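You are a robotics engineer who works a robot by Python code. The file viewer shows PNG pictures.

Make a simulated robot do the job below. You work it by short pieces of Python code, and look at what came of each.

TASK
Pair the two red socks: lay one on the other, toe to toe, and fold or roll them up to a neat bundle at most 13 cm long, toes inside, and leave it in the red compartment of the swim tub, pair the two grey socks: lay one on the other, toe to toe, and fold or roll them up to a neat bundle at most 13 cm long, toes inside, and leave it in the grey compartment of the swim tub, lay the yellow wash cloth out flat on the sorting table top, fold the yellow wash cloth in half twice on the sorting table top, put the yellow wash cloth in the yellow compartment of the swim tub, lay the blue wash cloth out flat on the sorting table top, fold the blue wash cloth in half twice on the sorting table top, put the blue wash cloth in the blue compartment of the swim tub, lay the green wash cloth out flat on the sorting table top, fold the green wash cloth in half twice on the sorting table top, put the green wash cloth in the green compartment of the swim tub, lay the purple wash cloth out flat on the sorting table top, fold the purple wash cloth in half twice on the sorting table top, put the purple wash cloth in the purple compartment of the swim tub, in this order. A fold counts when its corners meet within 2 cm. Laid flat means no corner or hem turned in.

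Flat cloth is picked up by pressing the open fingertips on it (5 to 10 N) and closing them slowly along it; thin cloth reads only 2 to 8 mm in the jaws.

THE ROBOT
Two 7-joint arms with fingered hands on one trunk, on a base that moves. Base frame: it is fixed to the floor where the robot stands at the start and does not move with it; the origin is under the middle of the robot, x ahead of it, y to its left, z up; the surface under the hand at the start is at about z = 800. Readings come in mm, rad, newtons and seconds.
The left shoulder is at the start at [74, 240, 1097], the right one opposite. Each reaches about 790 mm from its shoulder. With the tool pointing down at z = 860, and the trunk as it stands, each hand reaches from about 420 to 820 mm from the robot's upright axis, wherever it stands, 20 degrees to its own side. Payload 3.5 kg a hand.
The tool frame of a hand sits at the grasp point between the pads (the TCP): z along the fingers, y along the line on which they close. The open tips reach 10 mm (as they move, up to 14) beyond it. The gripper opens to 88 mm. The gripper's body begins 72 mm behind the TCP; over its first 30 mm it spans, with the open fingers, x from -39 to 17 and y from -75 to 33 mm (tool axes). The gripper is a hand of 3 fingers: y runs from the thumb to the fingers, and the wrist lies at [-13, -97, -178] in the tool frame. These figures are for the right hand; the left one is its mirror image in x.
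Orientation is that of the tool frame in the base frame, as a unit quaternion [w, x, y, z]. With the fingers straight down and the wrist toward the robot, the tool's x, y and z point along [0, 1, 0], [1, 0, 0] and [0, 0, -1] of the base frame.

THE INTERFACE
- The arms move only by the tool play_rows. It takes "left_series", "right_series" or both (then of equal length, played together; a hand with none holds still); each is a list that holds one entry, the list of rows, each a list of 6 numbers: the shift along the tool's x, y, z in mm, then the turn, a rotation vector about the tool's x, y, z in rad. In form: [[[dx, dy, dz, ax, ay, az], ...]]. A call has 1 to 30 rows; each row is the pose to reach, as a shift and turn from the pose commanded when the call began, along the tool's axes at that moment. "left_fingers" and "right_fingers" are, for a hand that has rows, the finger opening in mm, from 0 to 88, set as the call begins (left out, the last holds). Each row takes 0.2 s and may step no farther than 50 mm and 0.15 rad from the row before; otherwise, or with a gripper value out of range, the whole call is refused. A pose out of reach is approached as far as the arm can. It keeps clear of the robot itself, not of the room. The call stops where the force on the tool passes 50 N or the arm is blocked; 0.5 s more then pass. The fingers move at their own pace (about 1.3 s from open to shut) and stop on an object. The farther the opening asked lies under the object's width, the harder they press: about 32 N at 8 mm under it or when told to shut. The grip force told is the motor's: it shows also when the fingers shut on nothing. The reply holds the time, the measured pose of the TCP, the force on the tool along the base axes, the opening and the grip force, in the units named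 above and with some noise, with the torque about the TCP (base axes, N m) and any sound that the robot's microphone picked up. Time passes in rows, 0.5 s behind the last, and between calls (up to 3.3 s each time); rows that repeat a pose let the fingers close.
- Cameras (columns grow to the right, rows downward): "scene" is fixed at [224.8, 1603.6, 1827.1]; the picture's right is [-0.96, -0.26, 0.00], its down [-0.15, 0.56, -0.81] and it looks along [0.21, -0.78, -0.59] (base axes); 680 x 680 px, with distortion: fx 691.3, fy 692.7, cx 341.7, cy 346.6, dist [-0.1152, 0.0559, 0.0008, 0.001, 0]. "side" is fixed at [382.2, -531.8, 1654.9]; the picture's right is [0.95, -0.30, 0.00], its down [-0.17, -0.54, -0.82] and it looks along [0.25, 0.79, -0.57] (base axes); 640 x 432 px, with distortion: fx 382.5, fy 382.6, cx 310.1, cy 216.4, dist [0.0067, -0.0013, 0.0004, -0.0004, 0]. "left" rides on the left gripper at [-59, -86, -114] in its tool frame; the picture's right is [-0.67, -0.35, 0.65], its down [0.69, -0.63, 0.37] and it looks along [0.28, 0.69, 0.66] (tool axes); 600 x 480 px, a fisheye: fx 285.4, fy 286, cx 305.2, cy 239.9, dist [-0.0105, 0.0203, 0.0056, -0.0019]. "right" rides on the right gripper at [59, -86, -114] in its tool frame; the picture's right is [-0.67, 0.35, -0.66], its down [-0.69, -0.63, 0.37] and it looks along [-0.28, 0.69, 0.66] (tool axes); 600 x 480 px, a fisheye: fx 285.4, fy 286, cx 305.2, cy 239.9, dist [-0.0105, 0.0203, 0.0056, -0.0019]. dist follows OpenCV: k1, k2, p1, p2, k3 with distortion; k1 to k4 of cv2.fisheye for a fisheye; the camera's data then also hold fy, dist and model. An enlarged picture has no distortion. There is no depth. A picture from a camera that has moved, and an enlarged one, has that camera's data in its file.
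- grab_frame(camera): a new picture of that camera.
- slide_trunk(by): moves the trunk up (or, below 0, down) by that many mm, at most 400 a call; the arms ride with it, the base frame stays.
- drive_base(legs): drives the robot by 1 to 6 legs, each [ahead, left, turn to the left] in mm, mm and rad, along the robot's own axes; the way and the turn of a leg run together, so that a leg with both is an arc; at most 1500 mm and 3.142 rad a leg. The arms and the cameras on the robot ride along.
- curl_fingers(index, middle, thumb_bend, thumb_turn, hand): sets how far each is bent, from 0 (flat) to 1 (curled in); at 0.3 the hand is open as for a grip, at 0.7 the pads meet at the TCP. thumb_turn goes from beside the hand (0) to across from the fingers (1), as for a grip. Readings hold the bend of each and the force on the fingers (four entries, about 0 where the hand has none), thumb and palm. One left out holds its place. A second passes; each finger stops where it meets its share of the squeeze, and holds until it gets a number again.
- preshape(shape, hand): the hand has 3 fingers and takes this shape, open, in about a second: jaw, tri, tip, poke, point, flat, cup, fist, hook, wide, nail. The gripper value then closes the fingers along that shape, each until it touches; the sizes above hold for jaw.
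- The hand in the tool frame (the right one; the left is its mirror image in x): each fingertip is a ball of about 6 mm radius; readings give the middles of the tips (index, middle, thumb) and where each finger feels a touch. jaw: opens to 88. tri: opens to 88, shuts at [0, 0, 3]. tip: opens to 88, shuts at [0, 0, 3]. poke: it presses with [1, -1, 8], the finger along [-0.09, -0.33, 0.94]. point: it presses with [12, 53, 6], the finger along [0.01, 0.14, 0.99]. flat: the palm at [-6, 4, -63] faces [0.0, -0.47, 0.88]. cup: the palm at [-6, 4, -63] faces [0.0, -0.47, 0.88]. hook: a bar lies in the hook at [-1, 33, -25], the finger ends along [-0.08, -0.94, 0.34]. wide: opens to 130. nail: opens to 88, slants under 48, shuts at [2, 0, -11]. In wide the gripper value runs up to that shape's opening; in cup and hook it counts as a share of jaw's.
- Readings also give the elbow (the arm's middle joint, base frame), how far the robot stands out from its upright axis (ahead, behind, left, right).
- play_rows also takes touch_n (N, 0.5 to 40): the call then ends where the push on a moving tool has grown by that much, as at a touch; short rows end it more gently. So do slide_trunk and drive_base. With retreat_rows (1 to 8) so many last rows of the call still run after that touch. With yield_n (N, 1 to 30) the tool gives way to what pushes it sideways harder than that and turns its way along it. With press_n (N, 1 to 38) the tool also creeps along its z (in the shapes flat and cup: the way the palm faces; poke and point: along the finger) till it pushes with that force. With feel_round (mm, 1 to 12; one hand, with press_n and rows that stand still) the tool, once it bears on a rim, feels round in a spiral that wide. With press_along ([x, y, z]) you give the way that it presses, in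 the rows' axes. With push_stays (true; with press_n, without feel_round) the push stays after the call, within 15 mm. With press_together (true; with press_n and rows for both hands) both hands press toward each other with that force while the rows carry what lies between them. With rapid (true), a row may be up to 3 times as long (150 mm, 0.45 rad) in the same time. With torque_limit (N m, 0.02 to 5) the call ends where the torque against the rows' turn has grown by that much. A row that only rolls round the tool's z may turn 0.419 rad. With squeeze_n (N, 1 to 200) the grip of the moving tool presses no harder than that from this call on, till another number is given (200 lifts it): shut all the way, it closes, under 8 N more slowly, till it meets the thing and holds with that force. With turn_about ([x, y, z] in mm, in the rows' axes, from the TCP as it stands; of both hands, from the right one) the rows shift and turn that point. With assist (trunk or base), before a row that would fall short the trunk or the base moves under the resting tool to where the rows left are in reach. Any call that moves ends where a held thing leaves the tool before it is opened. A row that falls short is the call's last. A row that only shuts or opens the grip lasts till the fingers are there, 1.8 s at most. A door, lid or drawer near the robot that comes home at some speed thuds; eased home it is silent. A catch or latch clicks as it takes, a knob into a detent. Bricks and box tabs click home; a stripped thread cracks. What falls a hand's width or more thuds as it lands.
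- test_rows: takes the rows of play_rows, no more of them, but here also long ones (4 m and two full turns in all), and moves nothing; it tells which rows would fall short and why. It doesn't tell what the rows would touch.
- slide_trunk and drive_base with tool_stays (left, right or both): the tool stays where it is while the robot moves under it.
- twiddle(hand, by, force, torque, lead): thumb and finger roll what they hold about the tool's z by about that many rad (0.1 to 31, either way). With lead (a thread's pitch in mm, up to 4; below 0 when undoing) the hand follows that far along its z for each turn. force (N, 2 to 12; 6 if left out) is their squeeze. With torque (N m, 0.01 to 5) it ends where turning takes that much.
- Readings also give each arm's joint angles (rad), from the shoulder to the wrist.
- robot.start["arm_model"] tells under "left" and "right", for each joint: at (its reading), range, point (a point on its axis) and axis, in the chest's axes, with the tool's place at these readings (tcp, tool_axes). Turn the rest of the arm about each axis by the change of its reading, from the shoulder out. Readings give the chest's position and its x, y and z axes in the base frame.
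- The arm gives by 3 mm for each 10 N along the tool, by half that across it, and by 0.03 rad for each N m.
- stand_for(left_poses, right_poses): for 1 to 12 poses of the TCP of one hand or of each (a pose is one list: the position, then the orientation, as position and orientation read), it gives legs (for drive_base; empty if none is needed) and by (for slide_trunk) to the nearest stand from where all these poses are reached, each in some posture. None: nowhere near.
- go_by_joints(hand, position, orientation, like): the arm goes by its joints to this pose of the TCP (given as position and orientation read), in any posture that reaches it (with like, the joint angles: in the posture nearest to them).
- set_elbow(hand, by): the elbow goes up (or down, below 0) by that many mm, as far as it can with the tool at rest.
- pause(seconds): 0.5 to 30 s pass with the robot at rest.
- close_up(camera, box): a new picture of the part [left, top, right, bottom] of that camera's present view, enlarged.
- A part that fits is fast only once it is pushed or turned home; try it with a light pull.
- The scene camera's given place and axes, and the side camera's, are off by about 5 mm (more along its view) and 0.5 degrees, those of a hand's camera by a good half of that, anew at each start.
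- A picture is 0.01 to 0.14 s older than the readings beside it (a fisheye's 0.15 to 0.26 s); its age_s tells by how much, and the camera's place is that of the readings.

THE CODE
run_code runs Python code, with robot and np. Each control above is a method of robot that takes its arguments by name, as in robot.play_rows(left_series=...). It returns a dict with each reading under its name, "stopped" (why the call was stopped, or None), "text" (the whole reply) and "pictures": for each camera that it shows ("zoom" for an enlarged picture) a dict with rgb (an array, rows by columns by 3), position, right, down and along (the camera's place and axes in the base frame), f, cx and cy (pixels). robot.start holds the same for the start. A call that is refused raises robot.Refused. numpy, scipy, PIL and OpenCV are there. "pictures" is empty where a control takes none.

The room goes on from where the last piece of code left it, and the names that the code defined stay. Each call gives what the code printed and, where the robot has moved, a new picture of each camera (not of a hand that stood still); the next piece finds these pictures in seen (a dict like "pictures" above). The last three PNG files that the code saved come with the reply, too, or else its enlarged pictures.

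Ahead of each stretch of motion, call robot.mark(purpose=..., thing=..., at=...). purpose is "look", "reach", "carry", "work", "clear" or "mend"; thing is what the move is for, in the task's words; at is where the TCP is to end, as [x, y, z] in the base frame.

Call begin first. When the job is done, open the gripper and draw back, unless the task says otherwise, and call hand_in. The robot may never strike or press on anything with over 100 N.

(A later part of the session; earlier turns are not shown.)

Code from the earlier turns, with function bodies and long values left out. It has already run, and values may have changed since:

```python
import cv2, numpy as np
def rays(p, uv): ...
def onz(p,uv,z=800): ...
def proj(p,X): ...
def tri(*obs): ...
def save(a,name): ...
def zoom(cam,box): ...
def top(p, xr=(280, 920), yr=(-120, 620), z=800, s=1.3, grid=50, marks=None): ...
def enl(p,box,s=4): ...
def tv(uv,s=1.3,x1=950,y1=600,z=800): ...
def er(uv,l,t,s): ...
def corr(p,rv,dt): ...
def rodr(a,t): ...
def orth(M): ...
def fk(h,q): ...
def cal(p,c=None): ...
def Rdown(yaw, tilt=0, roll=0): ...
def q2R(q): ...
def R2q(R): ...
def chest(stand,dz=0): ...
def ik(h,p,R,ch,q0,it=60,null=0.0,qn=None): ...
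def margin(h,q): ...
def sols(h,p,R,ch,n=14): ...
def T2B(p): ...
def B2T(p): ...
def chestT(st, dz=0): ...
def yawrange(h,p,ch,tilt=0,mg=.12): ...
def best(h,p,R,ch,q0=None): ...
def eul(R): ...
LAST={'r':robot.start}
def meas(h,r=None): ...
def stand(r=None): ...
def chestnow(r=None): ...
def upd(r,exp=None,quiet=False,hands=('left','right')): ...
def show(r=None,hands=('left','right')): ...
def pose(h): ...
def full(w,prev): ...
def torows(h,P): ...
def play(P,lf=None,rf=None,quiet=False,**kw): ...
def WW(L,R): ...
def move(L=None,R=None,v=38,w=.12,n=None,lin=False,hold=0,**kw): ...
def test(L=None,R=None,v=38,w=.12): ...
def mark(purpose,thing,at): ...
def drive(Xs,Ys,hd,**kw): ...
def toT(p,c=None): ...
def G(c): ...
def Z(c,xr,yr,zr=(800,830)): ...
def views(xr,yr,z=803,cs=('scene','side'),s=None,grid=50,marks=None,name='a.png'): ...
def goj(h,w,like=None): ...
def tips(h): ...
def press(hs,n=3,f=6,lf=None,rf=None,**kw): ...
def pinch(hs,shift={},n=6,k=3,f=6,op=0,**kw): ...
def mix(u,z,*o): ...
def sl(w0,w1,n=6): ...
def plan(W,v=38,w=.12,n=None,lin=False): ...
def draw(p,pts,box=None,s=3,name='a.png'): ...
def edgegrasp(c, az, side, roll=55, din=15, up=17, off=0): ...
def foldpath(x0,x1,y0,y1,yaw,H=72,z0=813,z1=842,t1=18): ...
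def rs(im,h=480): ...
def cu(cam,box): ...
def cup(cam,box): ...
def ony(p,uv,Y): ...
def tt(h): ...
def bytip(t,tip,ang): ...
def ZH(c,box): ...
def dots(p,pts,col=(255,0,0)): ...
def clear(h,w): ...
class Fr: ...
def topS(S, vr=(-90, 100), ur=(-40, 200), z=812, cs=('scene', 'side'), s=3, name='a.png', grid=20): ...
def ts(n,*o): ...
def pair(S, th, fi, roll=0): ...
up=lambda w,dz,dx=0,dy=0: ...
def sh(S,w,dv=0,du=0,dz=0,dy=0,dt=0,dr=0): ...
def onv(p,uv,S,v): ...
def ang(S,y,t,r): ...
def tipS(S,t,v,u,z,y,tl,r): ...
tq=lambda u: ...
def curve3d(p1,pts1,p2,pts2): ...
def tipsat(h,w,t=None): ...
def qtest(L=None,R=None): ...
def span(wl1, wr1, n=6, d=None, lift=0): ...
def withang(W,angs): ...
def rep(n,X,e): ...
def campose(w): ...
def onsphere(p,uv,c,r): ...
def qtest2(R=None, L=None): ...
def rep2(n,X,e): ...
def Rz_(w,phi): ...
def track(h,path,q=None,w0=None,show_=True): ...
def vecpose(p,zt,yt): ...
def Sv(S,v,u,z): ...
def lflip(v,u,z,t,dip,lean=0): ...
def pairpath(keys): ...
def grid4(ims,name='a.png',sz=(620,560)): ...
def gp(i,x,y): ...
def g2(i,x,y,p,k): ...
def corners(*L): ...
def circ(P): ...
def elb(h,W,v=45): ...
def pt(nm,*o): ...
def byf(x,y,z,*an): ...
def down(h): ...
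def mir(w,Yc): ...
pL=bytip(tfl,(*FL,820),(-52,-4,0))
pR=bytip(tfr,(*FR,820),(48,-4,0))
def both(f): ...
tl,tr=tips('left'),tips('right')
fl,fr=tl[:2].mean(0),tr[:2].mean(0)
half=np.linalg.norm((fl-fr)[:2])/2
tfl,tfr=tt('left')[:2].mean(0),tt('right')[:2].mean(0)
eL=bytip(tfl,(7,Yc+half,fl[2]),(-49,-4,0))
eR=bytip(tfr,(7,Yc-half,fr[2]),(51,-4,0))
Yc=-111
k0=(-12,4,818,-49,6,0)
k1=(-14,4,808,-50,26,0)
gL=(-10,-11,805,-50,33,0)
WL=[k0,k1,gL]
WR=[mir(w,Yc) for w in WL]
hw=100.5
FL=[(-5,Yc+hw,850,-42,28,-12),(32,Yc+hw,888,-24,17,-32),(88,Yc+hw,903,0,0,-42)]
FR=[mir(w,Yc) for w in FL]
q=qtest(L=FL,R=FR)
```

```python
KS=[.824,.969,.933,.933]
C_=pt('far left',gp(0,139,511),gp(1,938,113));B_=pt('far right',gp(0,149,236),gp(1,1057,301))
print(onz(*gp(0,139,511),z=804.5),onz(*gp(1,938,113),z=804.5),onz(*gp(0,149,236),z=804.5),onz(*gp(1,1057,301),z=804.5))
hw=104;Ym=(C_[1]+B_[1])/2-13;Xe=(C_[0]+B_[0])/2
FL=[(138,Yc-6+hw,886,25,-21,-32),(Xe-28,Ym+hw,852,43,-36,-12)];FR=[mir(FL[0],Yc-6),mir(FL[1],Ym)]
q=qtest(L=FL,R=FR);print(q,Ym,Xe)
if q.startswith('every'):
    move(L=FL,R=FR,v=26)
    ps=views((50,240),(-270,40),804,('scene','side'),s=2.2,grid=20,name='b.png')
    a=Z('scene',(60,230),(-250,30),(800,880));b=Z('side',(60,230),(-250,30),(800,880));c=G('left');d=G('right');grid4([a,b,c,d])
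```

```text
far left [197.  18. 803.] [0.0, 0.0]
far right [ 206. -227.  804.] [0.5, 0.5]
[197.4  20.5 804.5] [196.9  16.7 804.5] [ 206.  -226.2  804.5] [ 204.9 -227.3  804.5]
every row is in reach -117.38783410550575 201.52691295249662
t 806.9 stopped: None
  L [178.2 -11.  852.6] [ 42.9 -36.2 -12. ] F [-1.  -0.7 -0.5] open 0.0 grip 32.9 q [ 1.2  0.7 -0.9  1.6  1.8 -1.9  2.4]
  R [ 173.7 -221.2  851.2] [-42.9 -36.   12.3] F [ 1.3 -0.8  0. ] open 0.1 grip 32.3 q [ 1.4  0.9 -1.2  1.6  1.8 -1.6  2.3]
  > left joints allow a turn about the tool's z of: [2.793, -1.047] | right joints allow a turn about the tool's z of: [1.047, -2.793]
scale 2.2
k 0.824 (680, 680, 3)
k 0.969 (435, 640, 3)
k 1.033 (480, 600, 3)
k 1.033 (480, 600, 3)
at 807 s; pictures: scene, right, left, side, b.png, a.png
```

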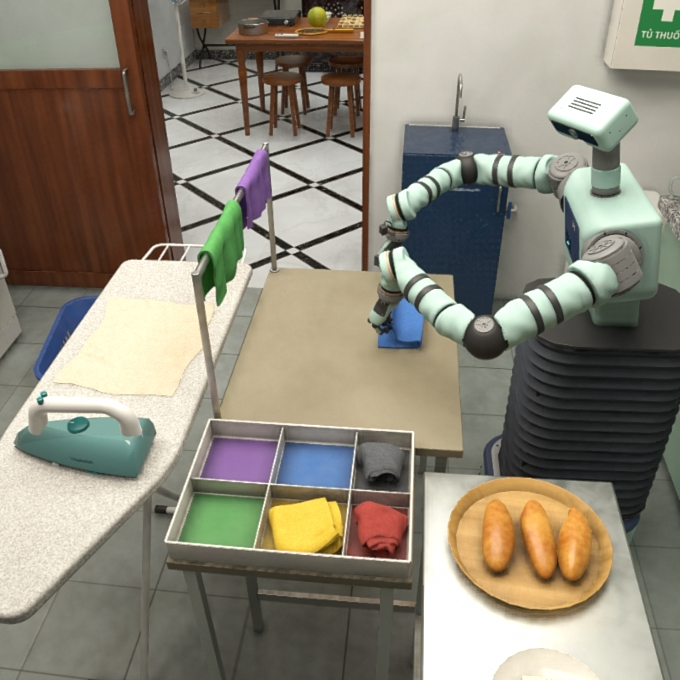

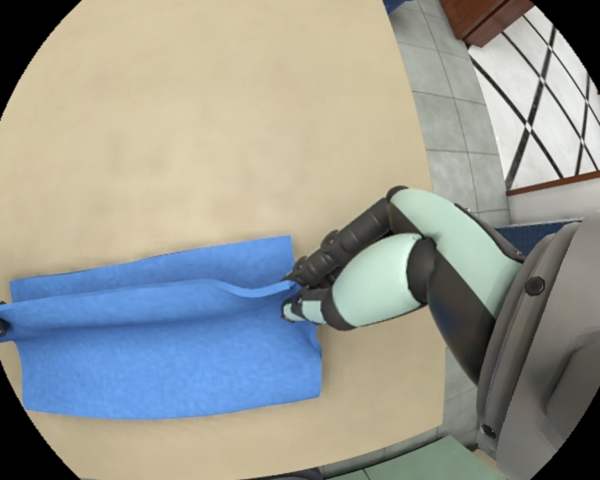

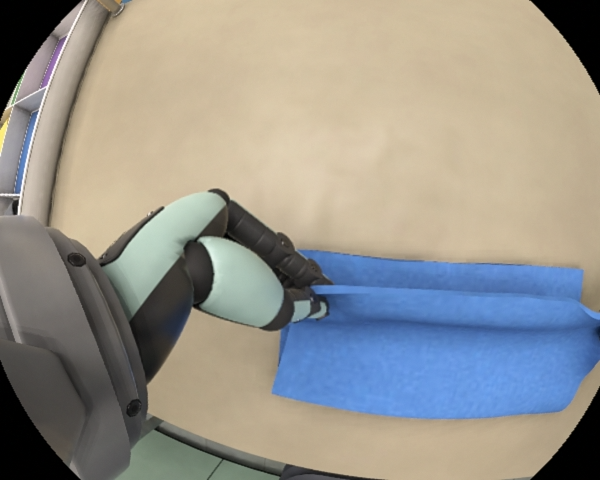

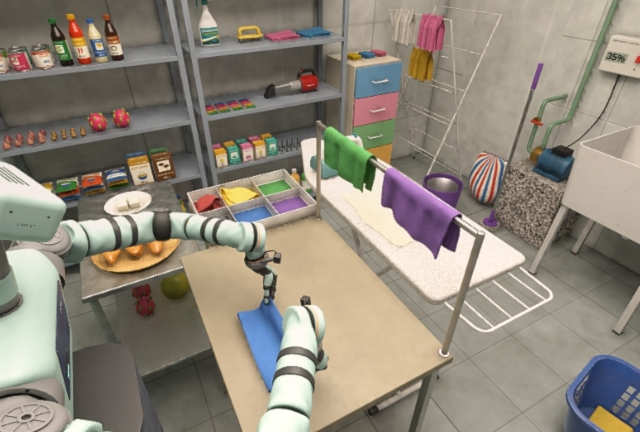

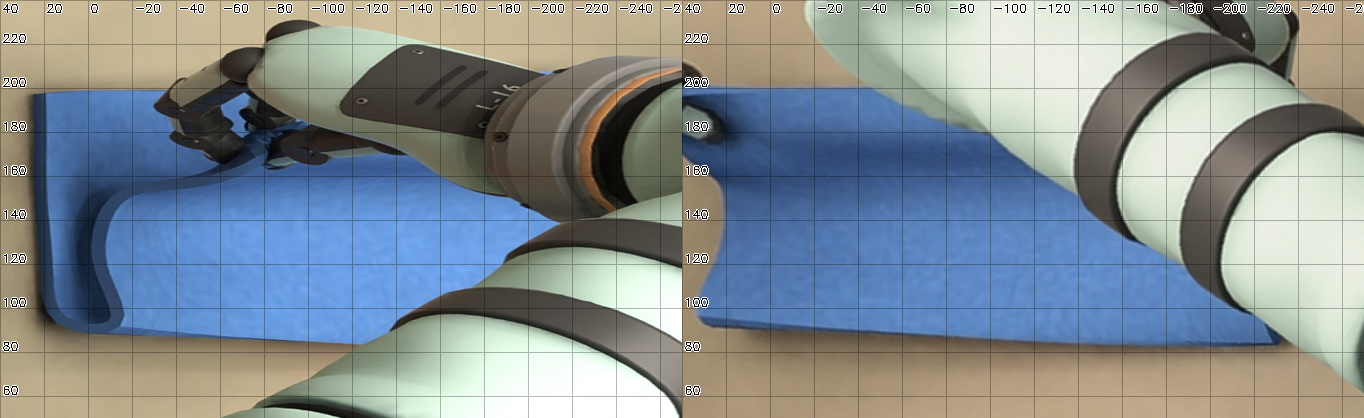

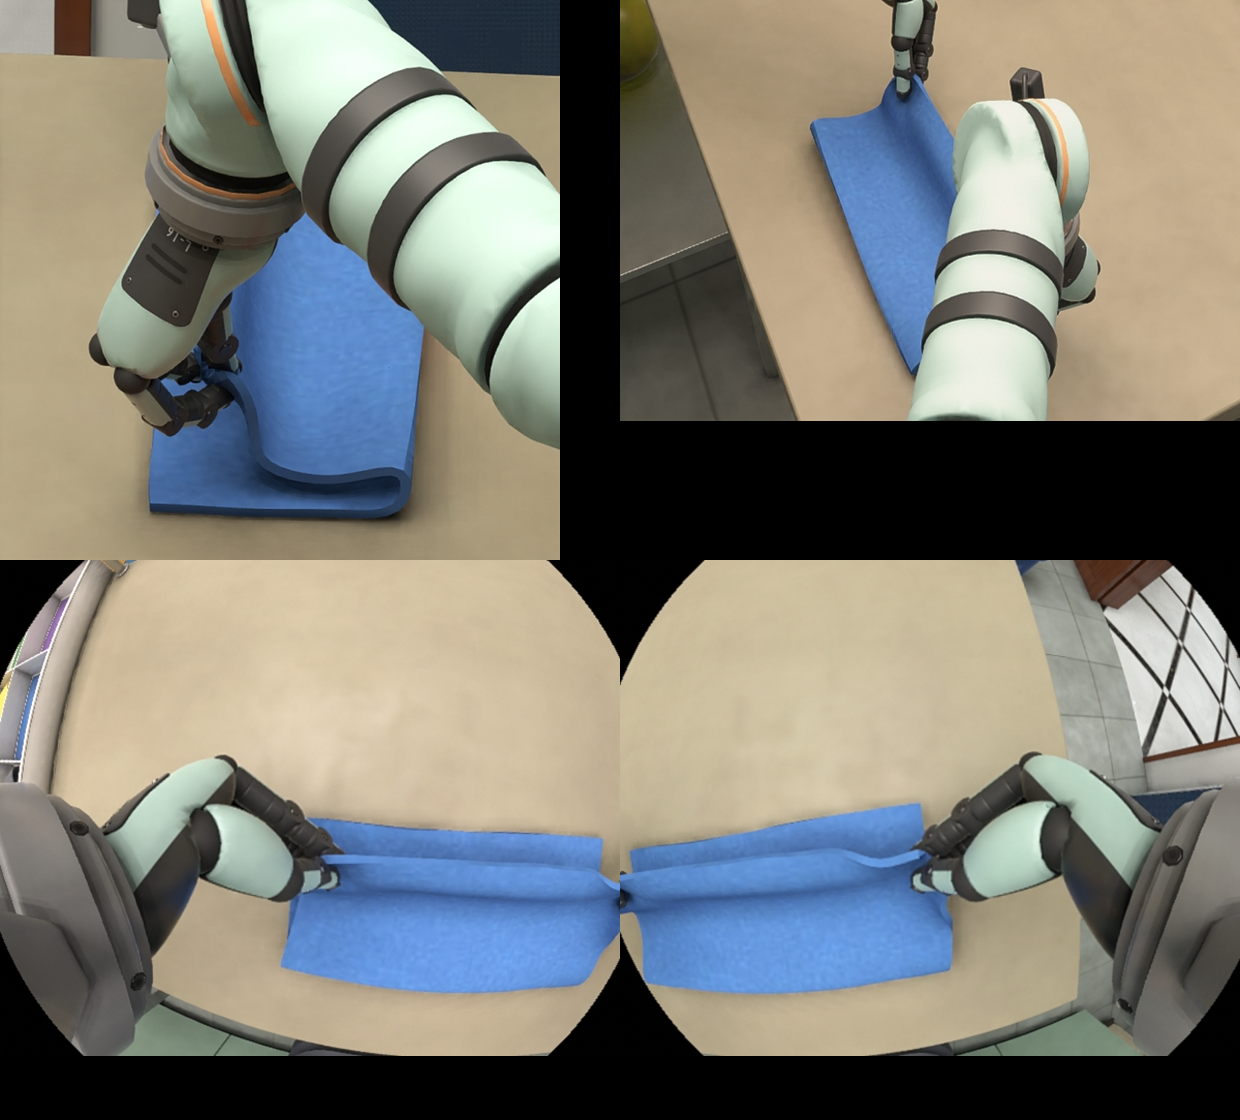

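```python
F1=Fr((201.5,-104.5),2.1)
def sym(F,v,hw,z,an,du=0,dvl=0,dvr=0): return F.w(v+dvl,du+hw,z,*an),F.w(v+dvr,du-hw,z,-an[0],an[1],-an[2])
K=[sym(F1,-62,104,888,(22,-18,-33),-10),sym(F1,-98,104,898,(8,-6,-40),-10,dvl=-2),sym(F1,-58,104,886,(25,-21,-32),-12),sym(F1,-31,104,862,(40,-33,-16),-13)]
FL,FR=[k[0] for k in K],[k[1] for k in K]
q=qtest(L=FL,R=FR);print(q)
if q.startswith('every'):
    mark('mend','blue wash cloth',FR[-1])
    move(L=FL,R=FR,v=24)
    ps=views((50,240),(-270,40),804,('scene','side','left','right'),s=2.0,grid=20,name='b.png')
    a=Z('scene',(60,230),(-50,30),(800,880));save(a['rgb'],'a.png')
```

```text
every row is in reach
t 810.4 stopped: None
  L [165.2 -16.3 861. ] [ 41.8 -33.1 -16.2] F [0.3 0.5 0. ] open 0.0 grip 32.0 q [ 1.2  0.8 -0.9  1.7  1.7 -1.9  2.5]
  R [ 177.1 -223.4  860.9] [-37.9 -33.   16. ] F [ 0.6  0.6 -0.6] open 0.1 grip 32.0 q [ 1.4  0.9 -1.2  1.7  1.8 -1.5  2.3]
  > left joints allow a turn about the tool's z of: [3.142, -1.047] | right joints allow a turn about the tool's z of: [1.047, -2.967]
scale 2.0
at 811 s; pictures: scene, right, left, side, b.png, a.png
```

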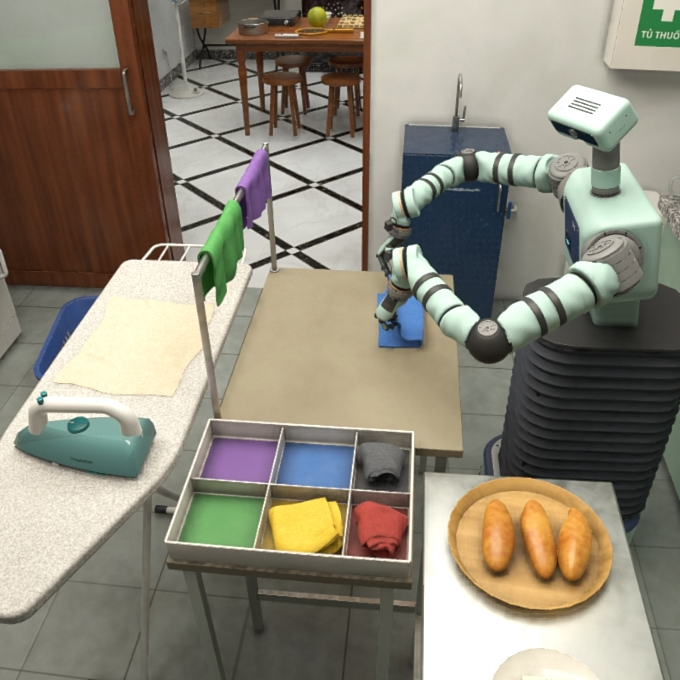

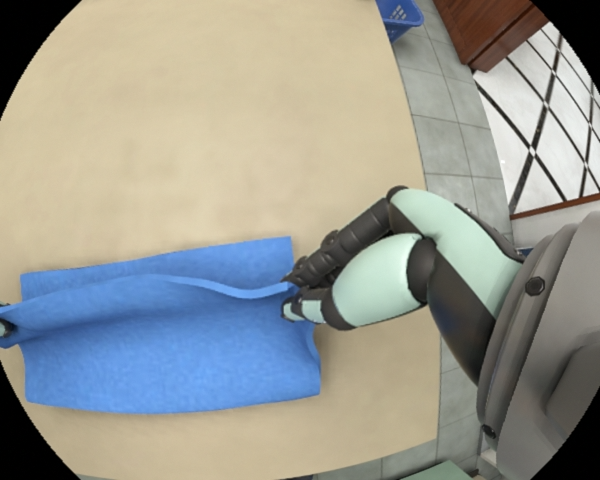

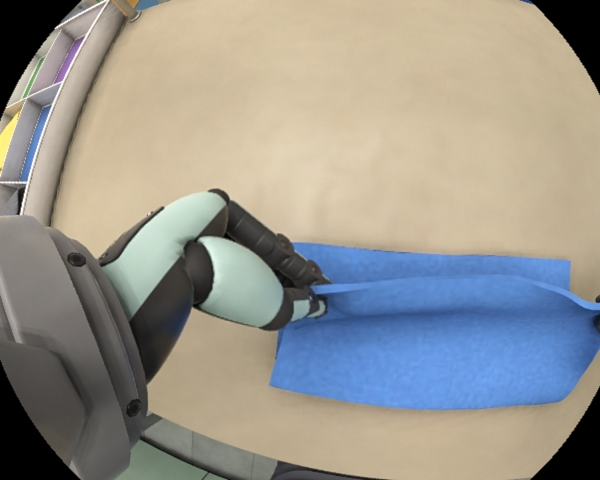

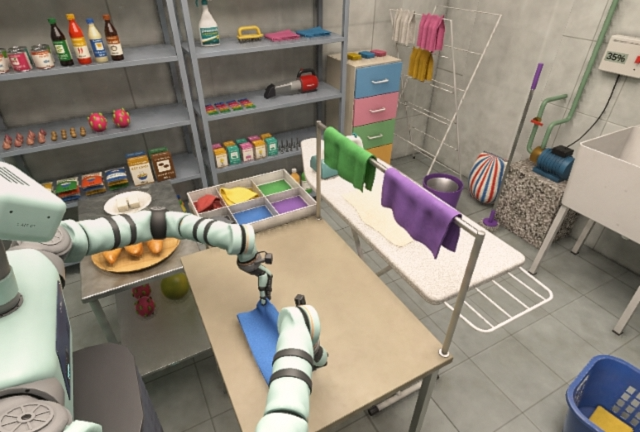

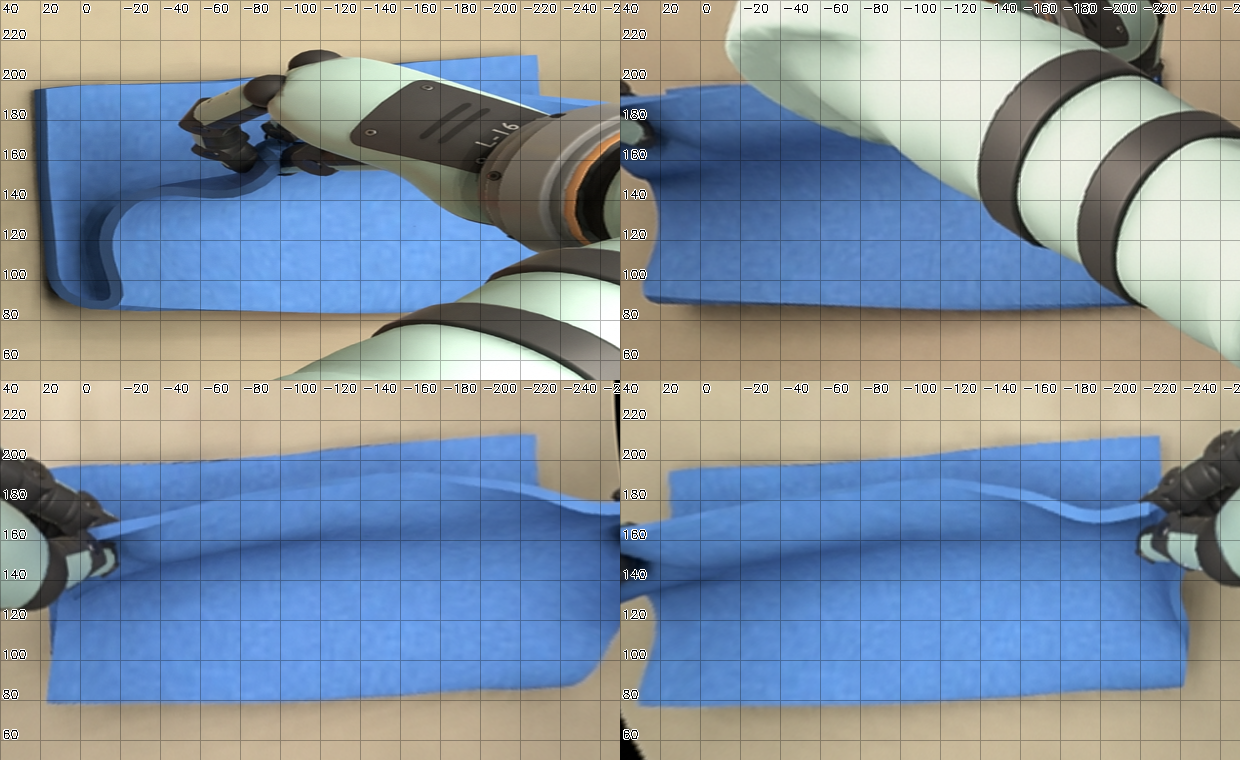

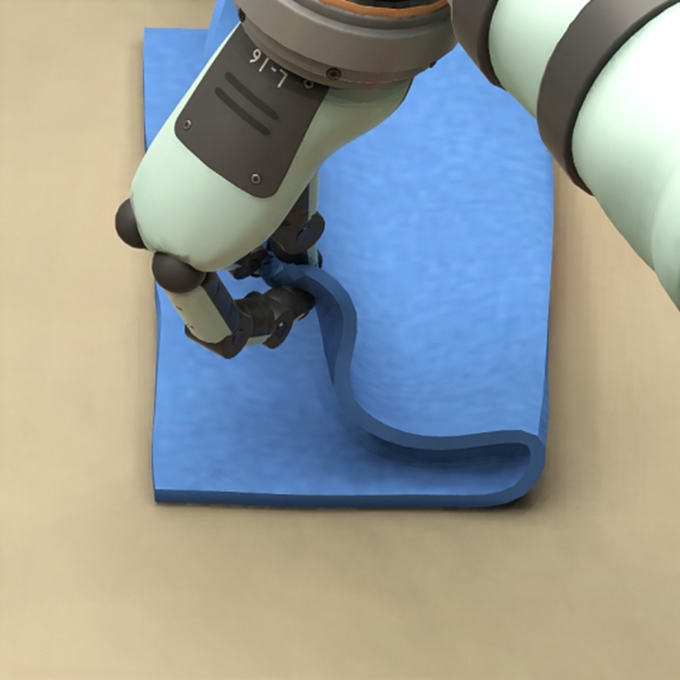

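```python
th=np.radians(2.1);hw=104.5
K1=Fr((87,-113.8),3.8-2.1)
def flap(K,v,z,an,th,hw,d=112):
    ph=np.arctan2(z-812,v);e=th*hw
    return K.w(v+e*np.cos(ph),-th*d+hw,z+e*np.sin(ph),*an),K.w(v-e*np.cos(ph),-th*d-hw,z-e*np.sin(ph),-an[0],an[1],-an[2])
K=[flap(K1,56,886,(25,-21,-32),th,hw),flap(K1,30,896,(13,-10,-38),th,hw),flap(K1,58,886,(25,-21,-32),th,hw),flap(K1,85,862,(40,-33,-16),th,hw)]
FL,FR=[k[0] for k in K],[k[1] for k in K]
q=qtest(L=FL,R=FR);print(q)
if q.startswith('every'):
    move(L=FL,R=FR,v=24)
    ps=views((50,240),(-270,40),804,('scene','side','left','right'),s=2.0,grid=20,name='b.png')
```

```text
every row is in reach
t 813.6 stopped: None
  L [173.2 -12.1 864. ] [ 41.7 -32.9 -16.1] F [-0.1  0.   0. ] open 0.0 grip 32.2 q [ 1.2  0.8 -0.9  1.7  1.7 -1.9  2.5]
  R [ 170.7 -220.1  859.6] [-38.  -32.7  16. ] F [ 0.4  0.7 -0.2] open 0.1 grip 31.7 q [ 1.4  0.9 -1.2  1.7  1.8 -1.5  2.3]
  > left joints allow a turn about the tool's z of: [3.142, -1.047] | right joints allow a turn about the tool's z of: [1.047, -2.967]
scale 2.0
at 814 s; pictures: scene, right, left, side, b.png
```

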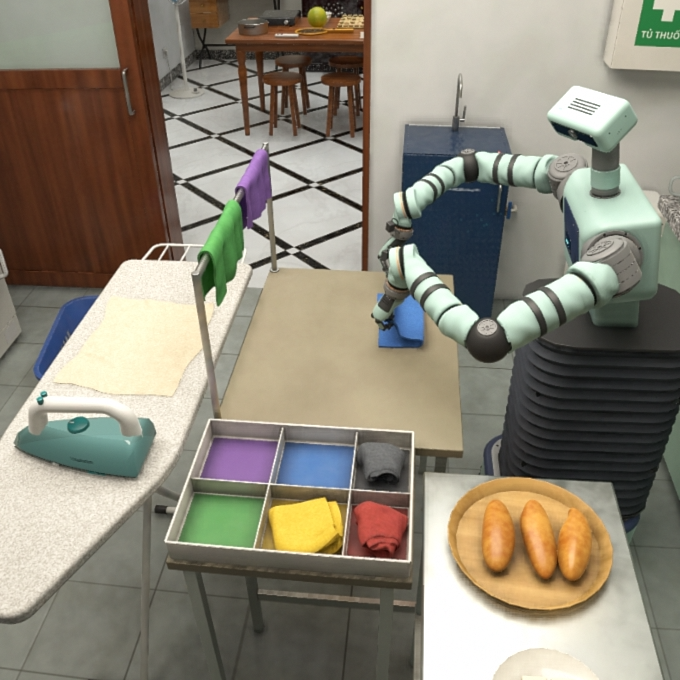

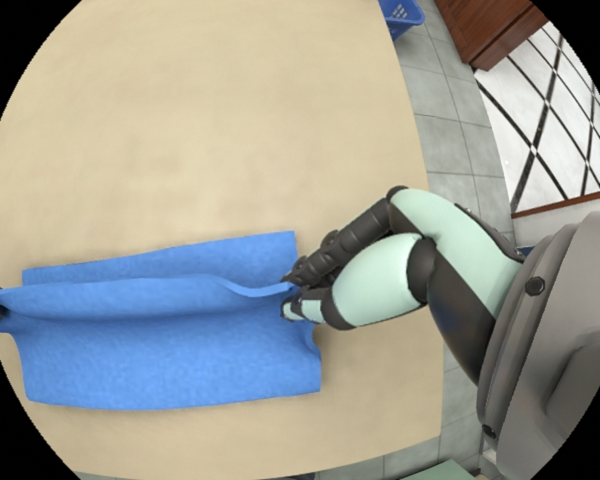

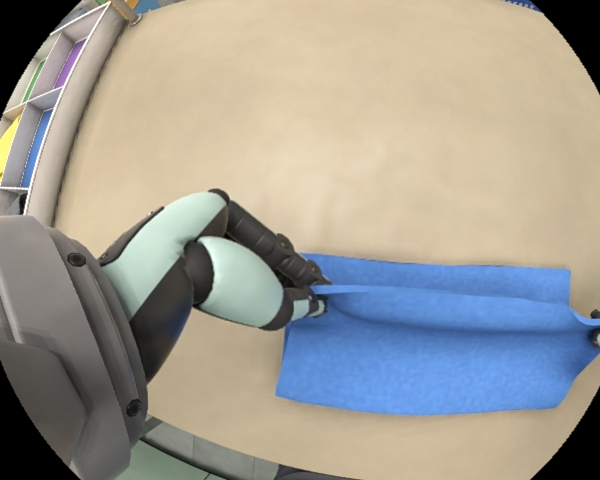

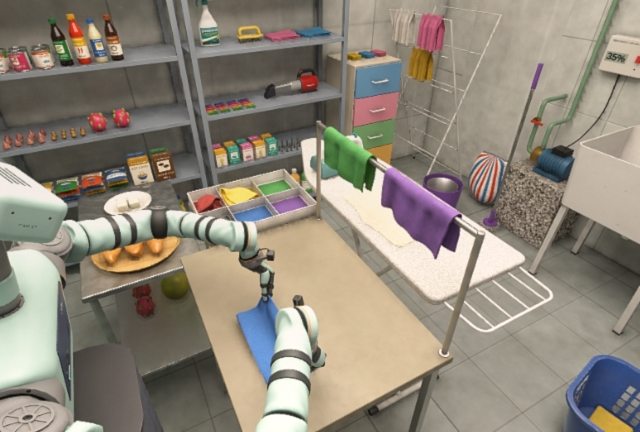

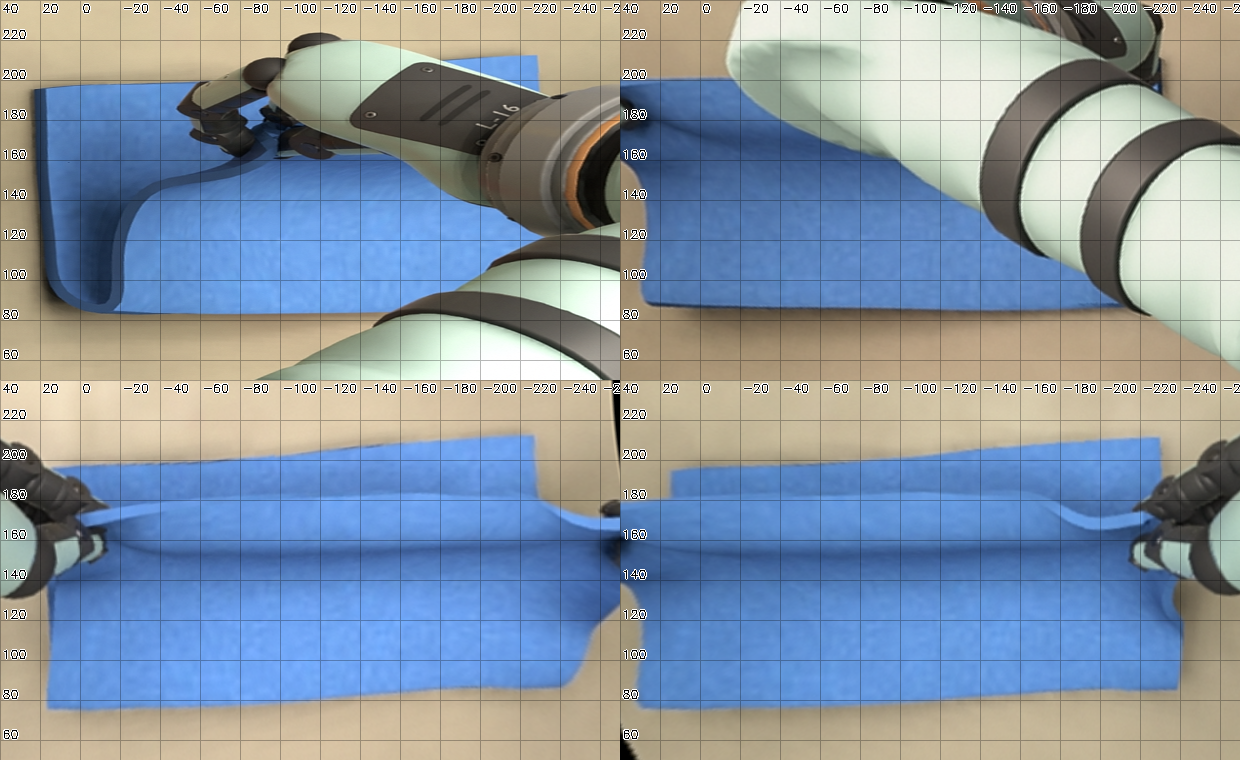

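```python
K=[flap(K1,101,845,(47,-39,-6),th,hw),flap(K1,109,828,(50,-42,0),th,hw)]
FL,FR=[k[0] for k in K],[k[1] for k in K]
q=qtest(L=FL,R=FR);print(q)
if q.startswith('every'):
    mark('work','blue wash cloth',FR[-1])
    move(L=FL,R=FR,v=16)
    ps=views((60,250),(-270,40),807,('scene','side','left','right'),s=2.0,grid=20,name='b.png')
    a=Z('scene',(70,230),(-50,30),(800,850));save(a['rgb'],'a.png')
```

```text
every row is in reach
t 814.9 stopped: None
  L [196.2  -9.4 828.7] [ 52.  -42.2   0.1] F [-0.4 -1.1  0.7] open 0.0 grip 32.1 q [ 1.3  0.6 -0.9  1.2  1.9 -2.   2.3]
  R [ 194.  -218.4  827.9] [-48.1 -41.8  -0. ] F [-0.1  1.4 -0.4] open 0.1 grip 32.3 q [ 1.4  0.7 -1.2  1.2  2.  -1.7  2.2]
  > left joints allow a turn about the tool's z of: [2.269, -0.698] | right joints allow a turn about the tool's z of: [0.698, -2.269]
scale 2.0
at 815 s; pictures: scene, right, left, side, b.png, a.png
```

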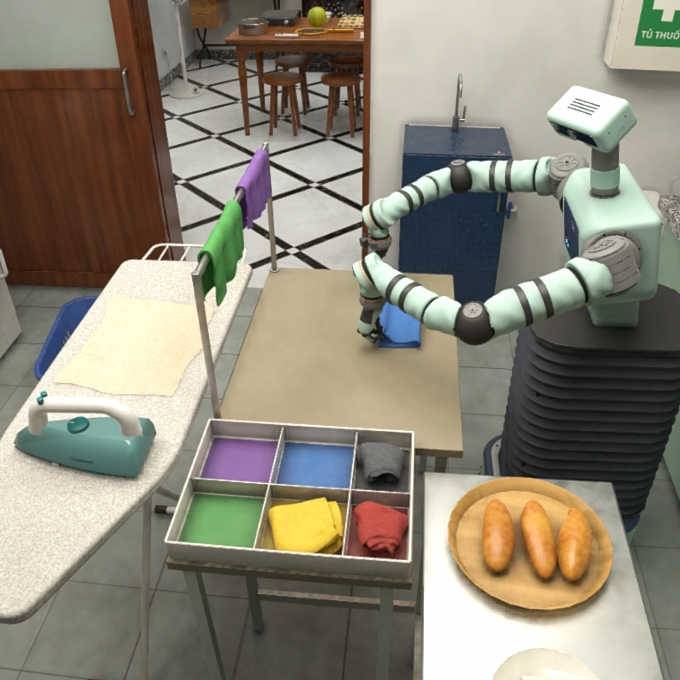

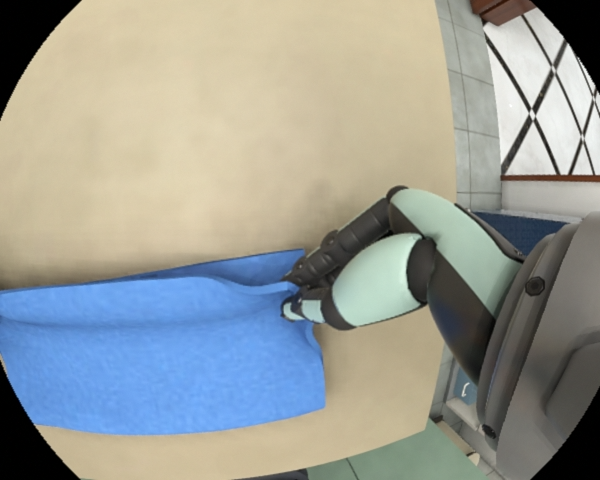

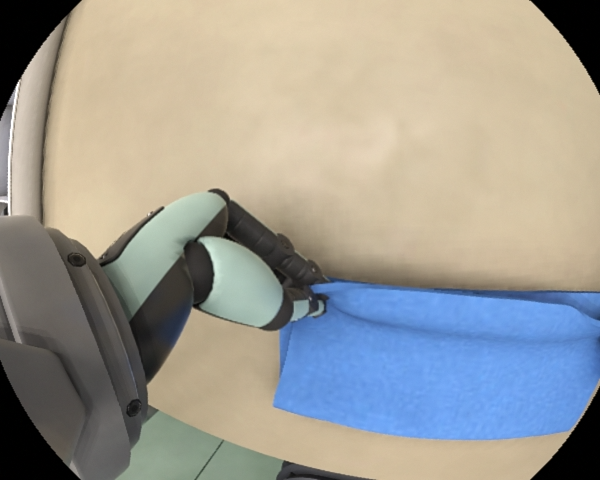

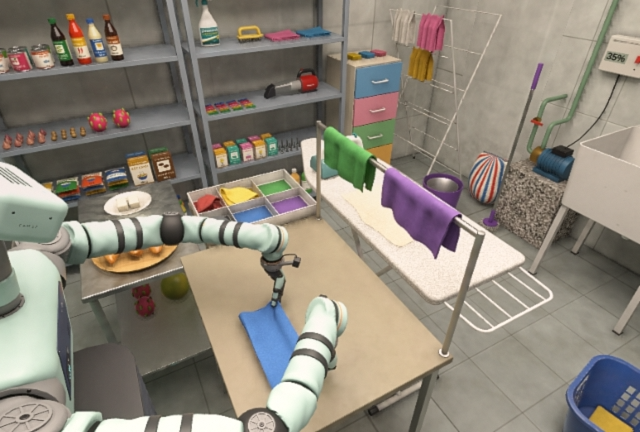

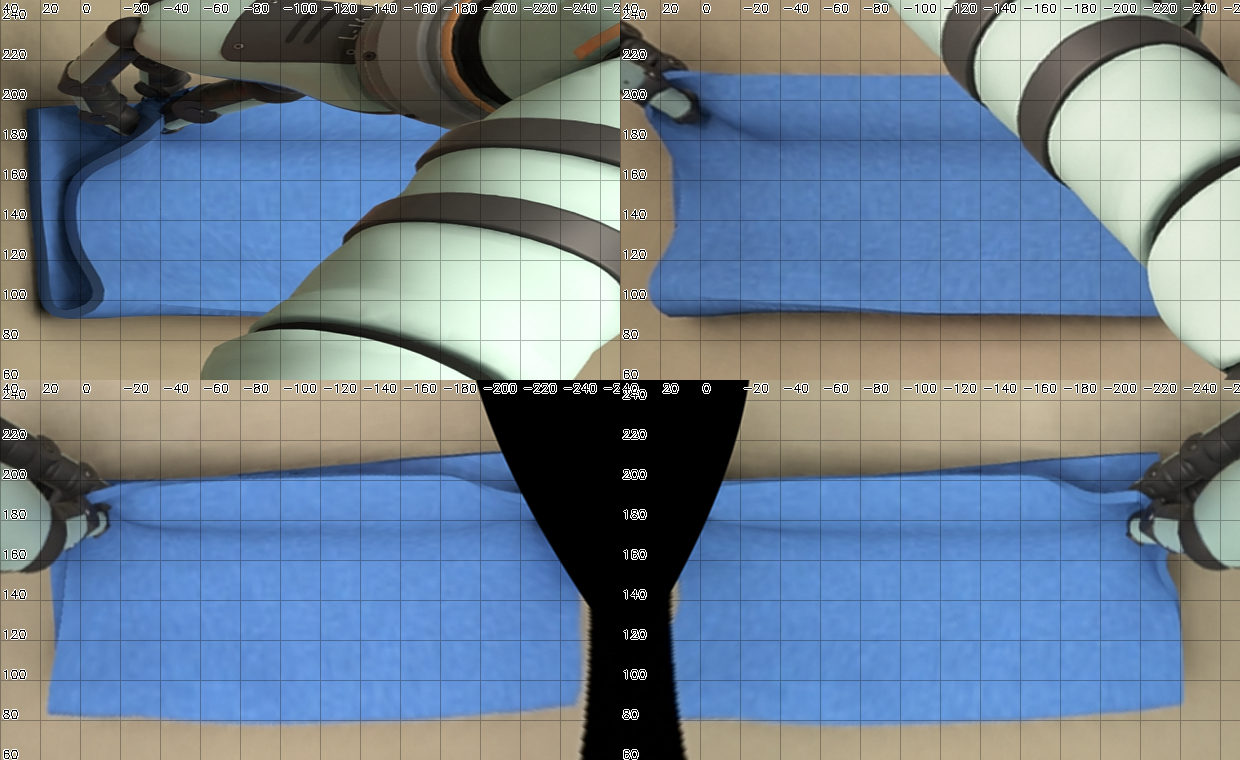

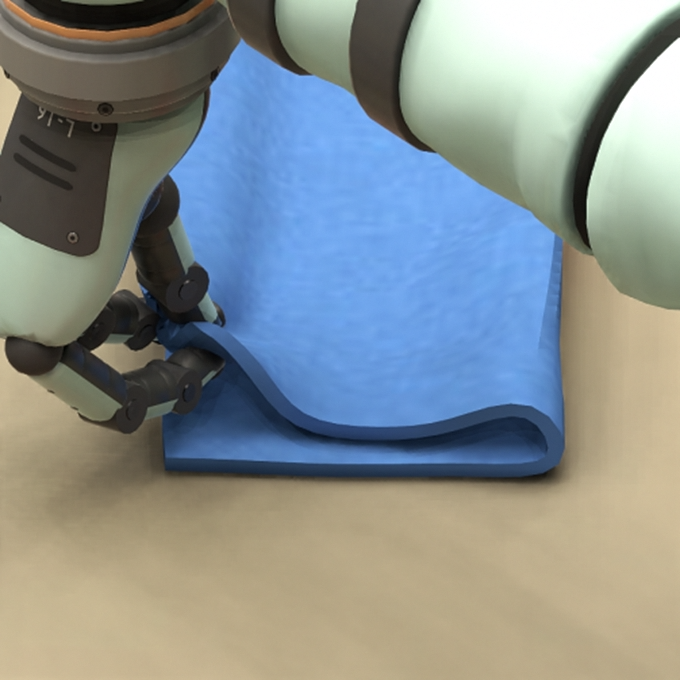

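```python
K=[flap(K1,*k,th,hw) for k in((84,862,(40,-33,-16)),(56,885,(25,-21,-32)),(32,895,(14,-11,-38)),(57,885,(25,-21,-32)),(82,862,(40,-33,-16)),(93,843,(47,-39,-6)),(97,828,(50,-42,0)))]
FL,FR=[k[0] for k in K],[k[1] for k in K]
q=qtest(L=FL,R=FR);print(q)
if q.startswith('every'):
    mark('mend','blue wash cloth',FR[-1])
    move(L=FL,R=FR,v=24)
    ps=views((60,250),(-270,40),807,('scene','side','left','right'),s=2.0,grid=20,name='b.png')
    a=Z('scene',(70,230),(-50,30),(800,850));save(a['rgb'],'a.png')
```

```text
every row is in reach
t 818.8 stopped: None
  L [186.  -10.3 831.6] [ 51.5 -42.   -0.5] F [ 0.7 -2.5  0. ] open 0.0 grip 31.6 q [ 1.3  0.6 -0.9  1.3  1.9 -2.   2.4]
  R [ 182.7 -220.5  828.4] [-47.9 -41.9   0.4] F [-0.3  1.5  0.9] open 0.1 grip 32.1 q [ 1.4  0.8 -1.2  1.3  2.  -1.7  2.2]
  > left joints allow a turn about the tool's z of: [2.443, -0.873] | right joints allow a turn about the tool's z of: [0.873, -2.269]
scale 2.0
at 819 s; pictures: scene, right, left, side, b.png, a.png
```

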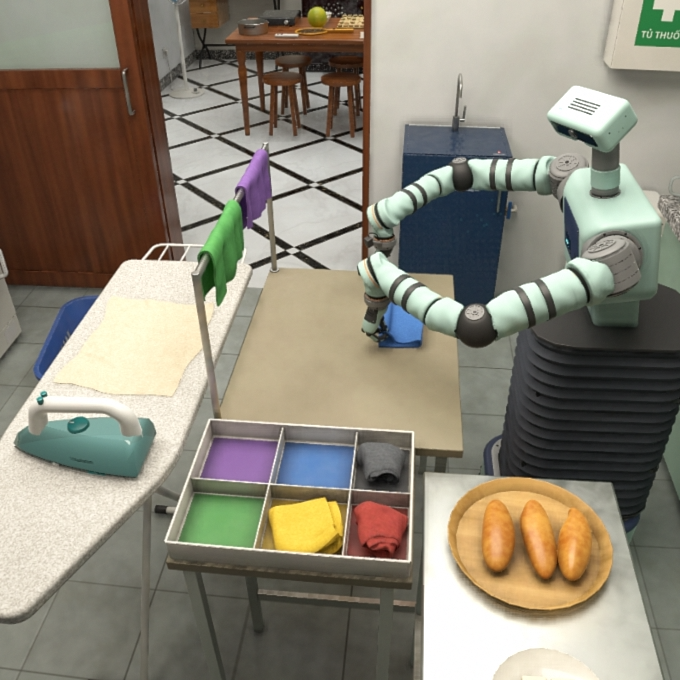

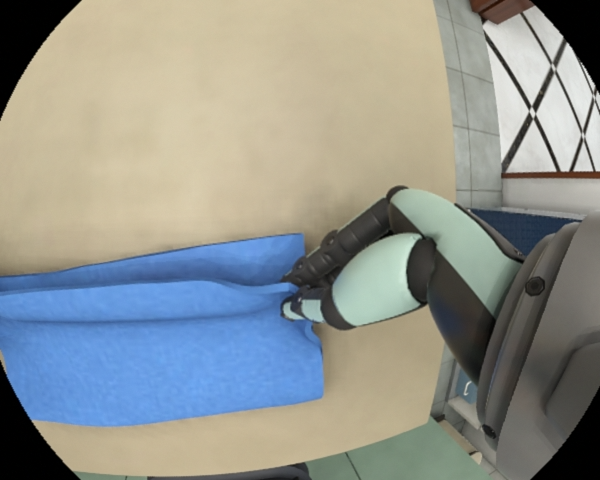

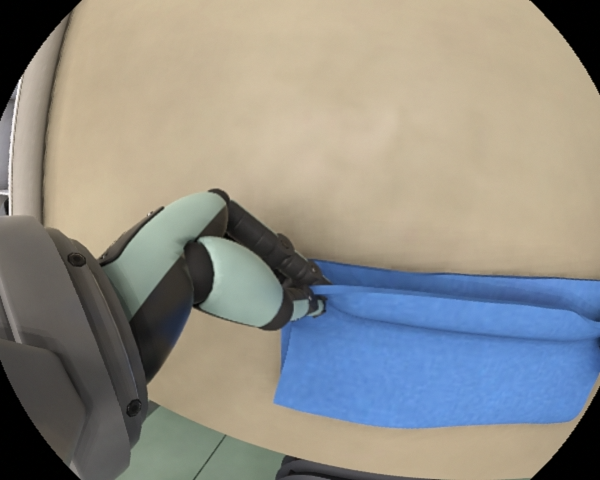

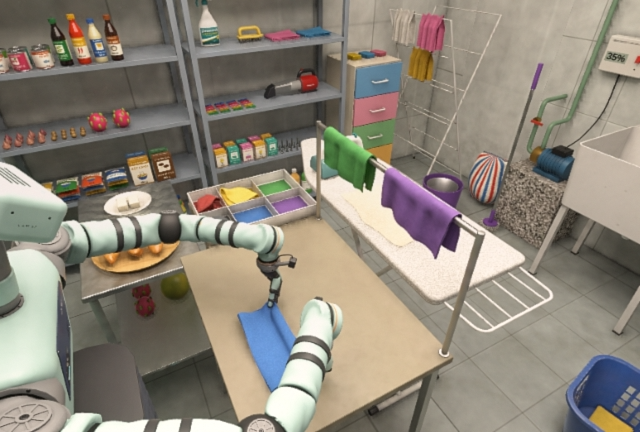

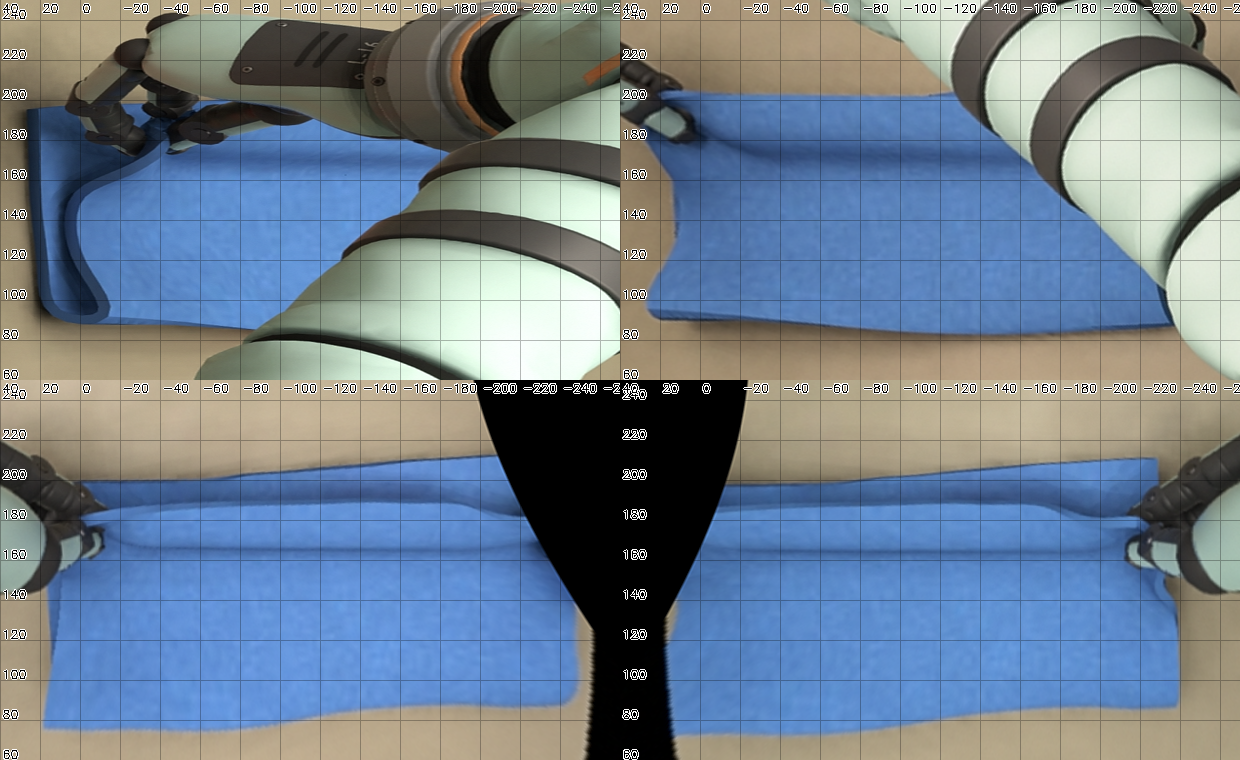

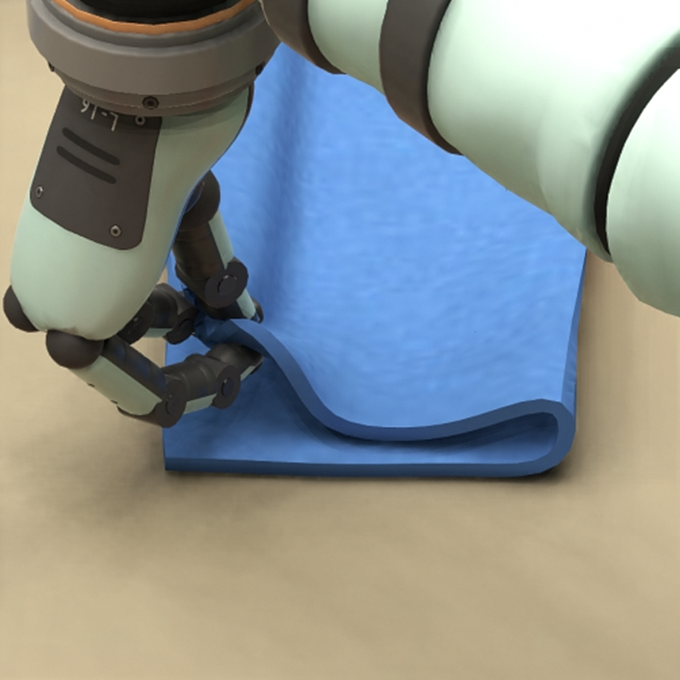

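```python
pl,pr=pose('left'),pose('right')
def along(w,d,dz=0,dt=0,dyaw=0): 
    return (w[0]+d*np.cos(np.radians(w[3])),w[1]+d*np.sin(np.radians(w[3])),w[2]+dz,w[3]+dyaw,w[4]+dt,w[5])
FL=[along(pl,12,0),along(pl,30,3,6),along(pl,40,45,22,-25)];FR=[along(pr,12,1),along(pr,30,4,6),along(pr,40,46,22,25)]
q=qtest(L=FL,R=FR);print(q)
if q.startswith('every'):
    mark('clear','blue wash cloth',FR[-1])
    move(L=[up(pl,0,1,-1.5)]*2,R=[up(pr,1,1,1.5)]*2,lf=24,rf=24,n=2,quiet=True)
    move(L=FL,R=FR,v=18)
    ps=views((60,250),(-270,40),807,('scene','side','left','right'),s=2.0,grid=20,name='b.png')
```

```text
every row is in reach
t 822.1 stopped: None
  L [209.5  22.5 876.4] [ 26.8 -19.9   0. ] F [-0.3 -0.9  0.8] open 24.4 grip 0.0 q [ 1.3  0.7 -0.9  1.5  1.7 -2.   2.1]
  R [ 210.5 -251.1  872.8] [-23.4 -19.6   0. ] F [0.2 0.3 0.6] open 24.2 grip 0.0 q [ 1.5  0.8 -1.3  1.5  1.7 -1.7  1.9]
  > left joints allow a turn about the tool's z of: [2.269, -1.222] | right joints allow a turn about the tool's z of: [1.222, -2.094]
scale 2.0
at 822 s; pictures: scene, right, left, side, b.png
```

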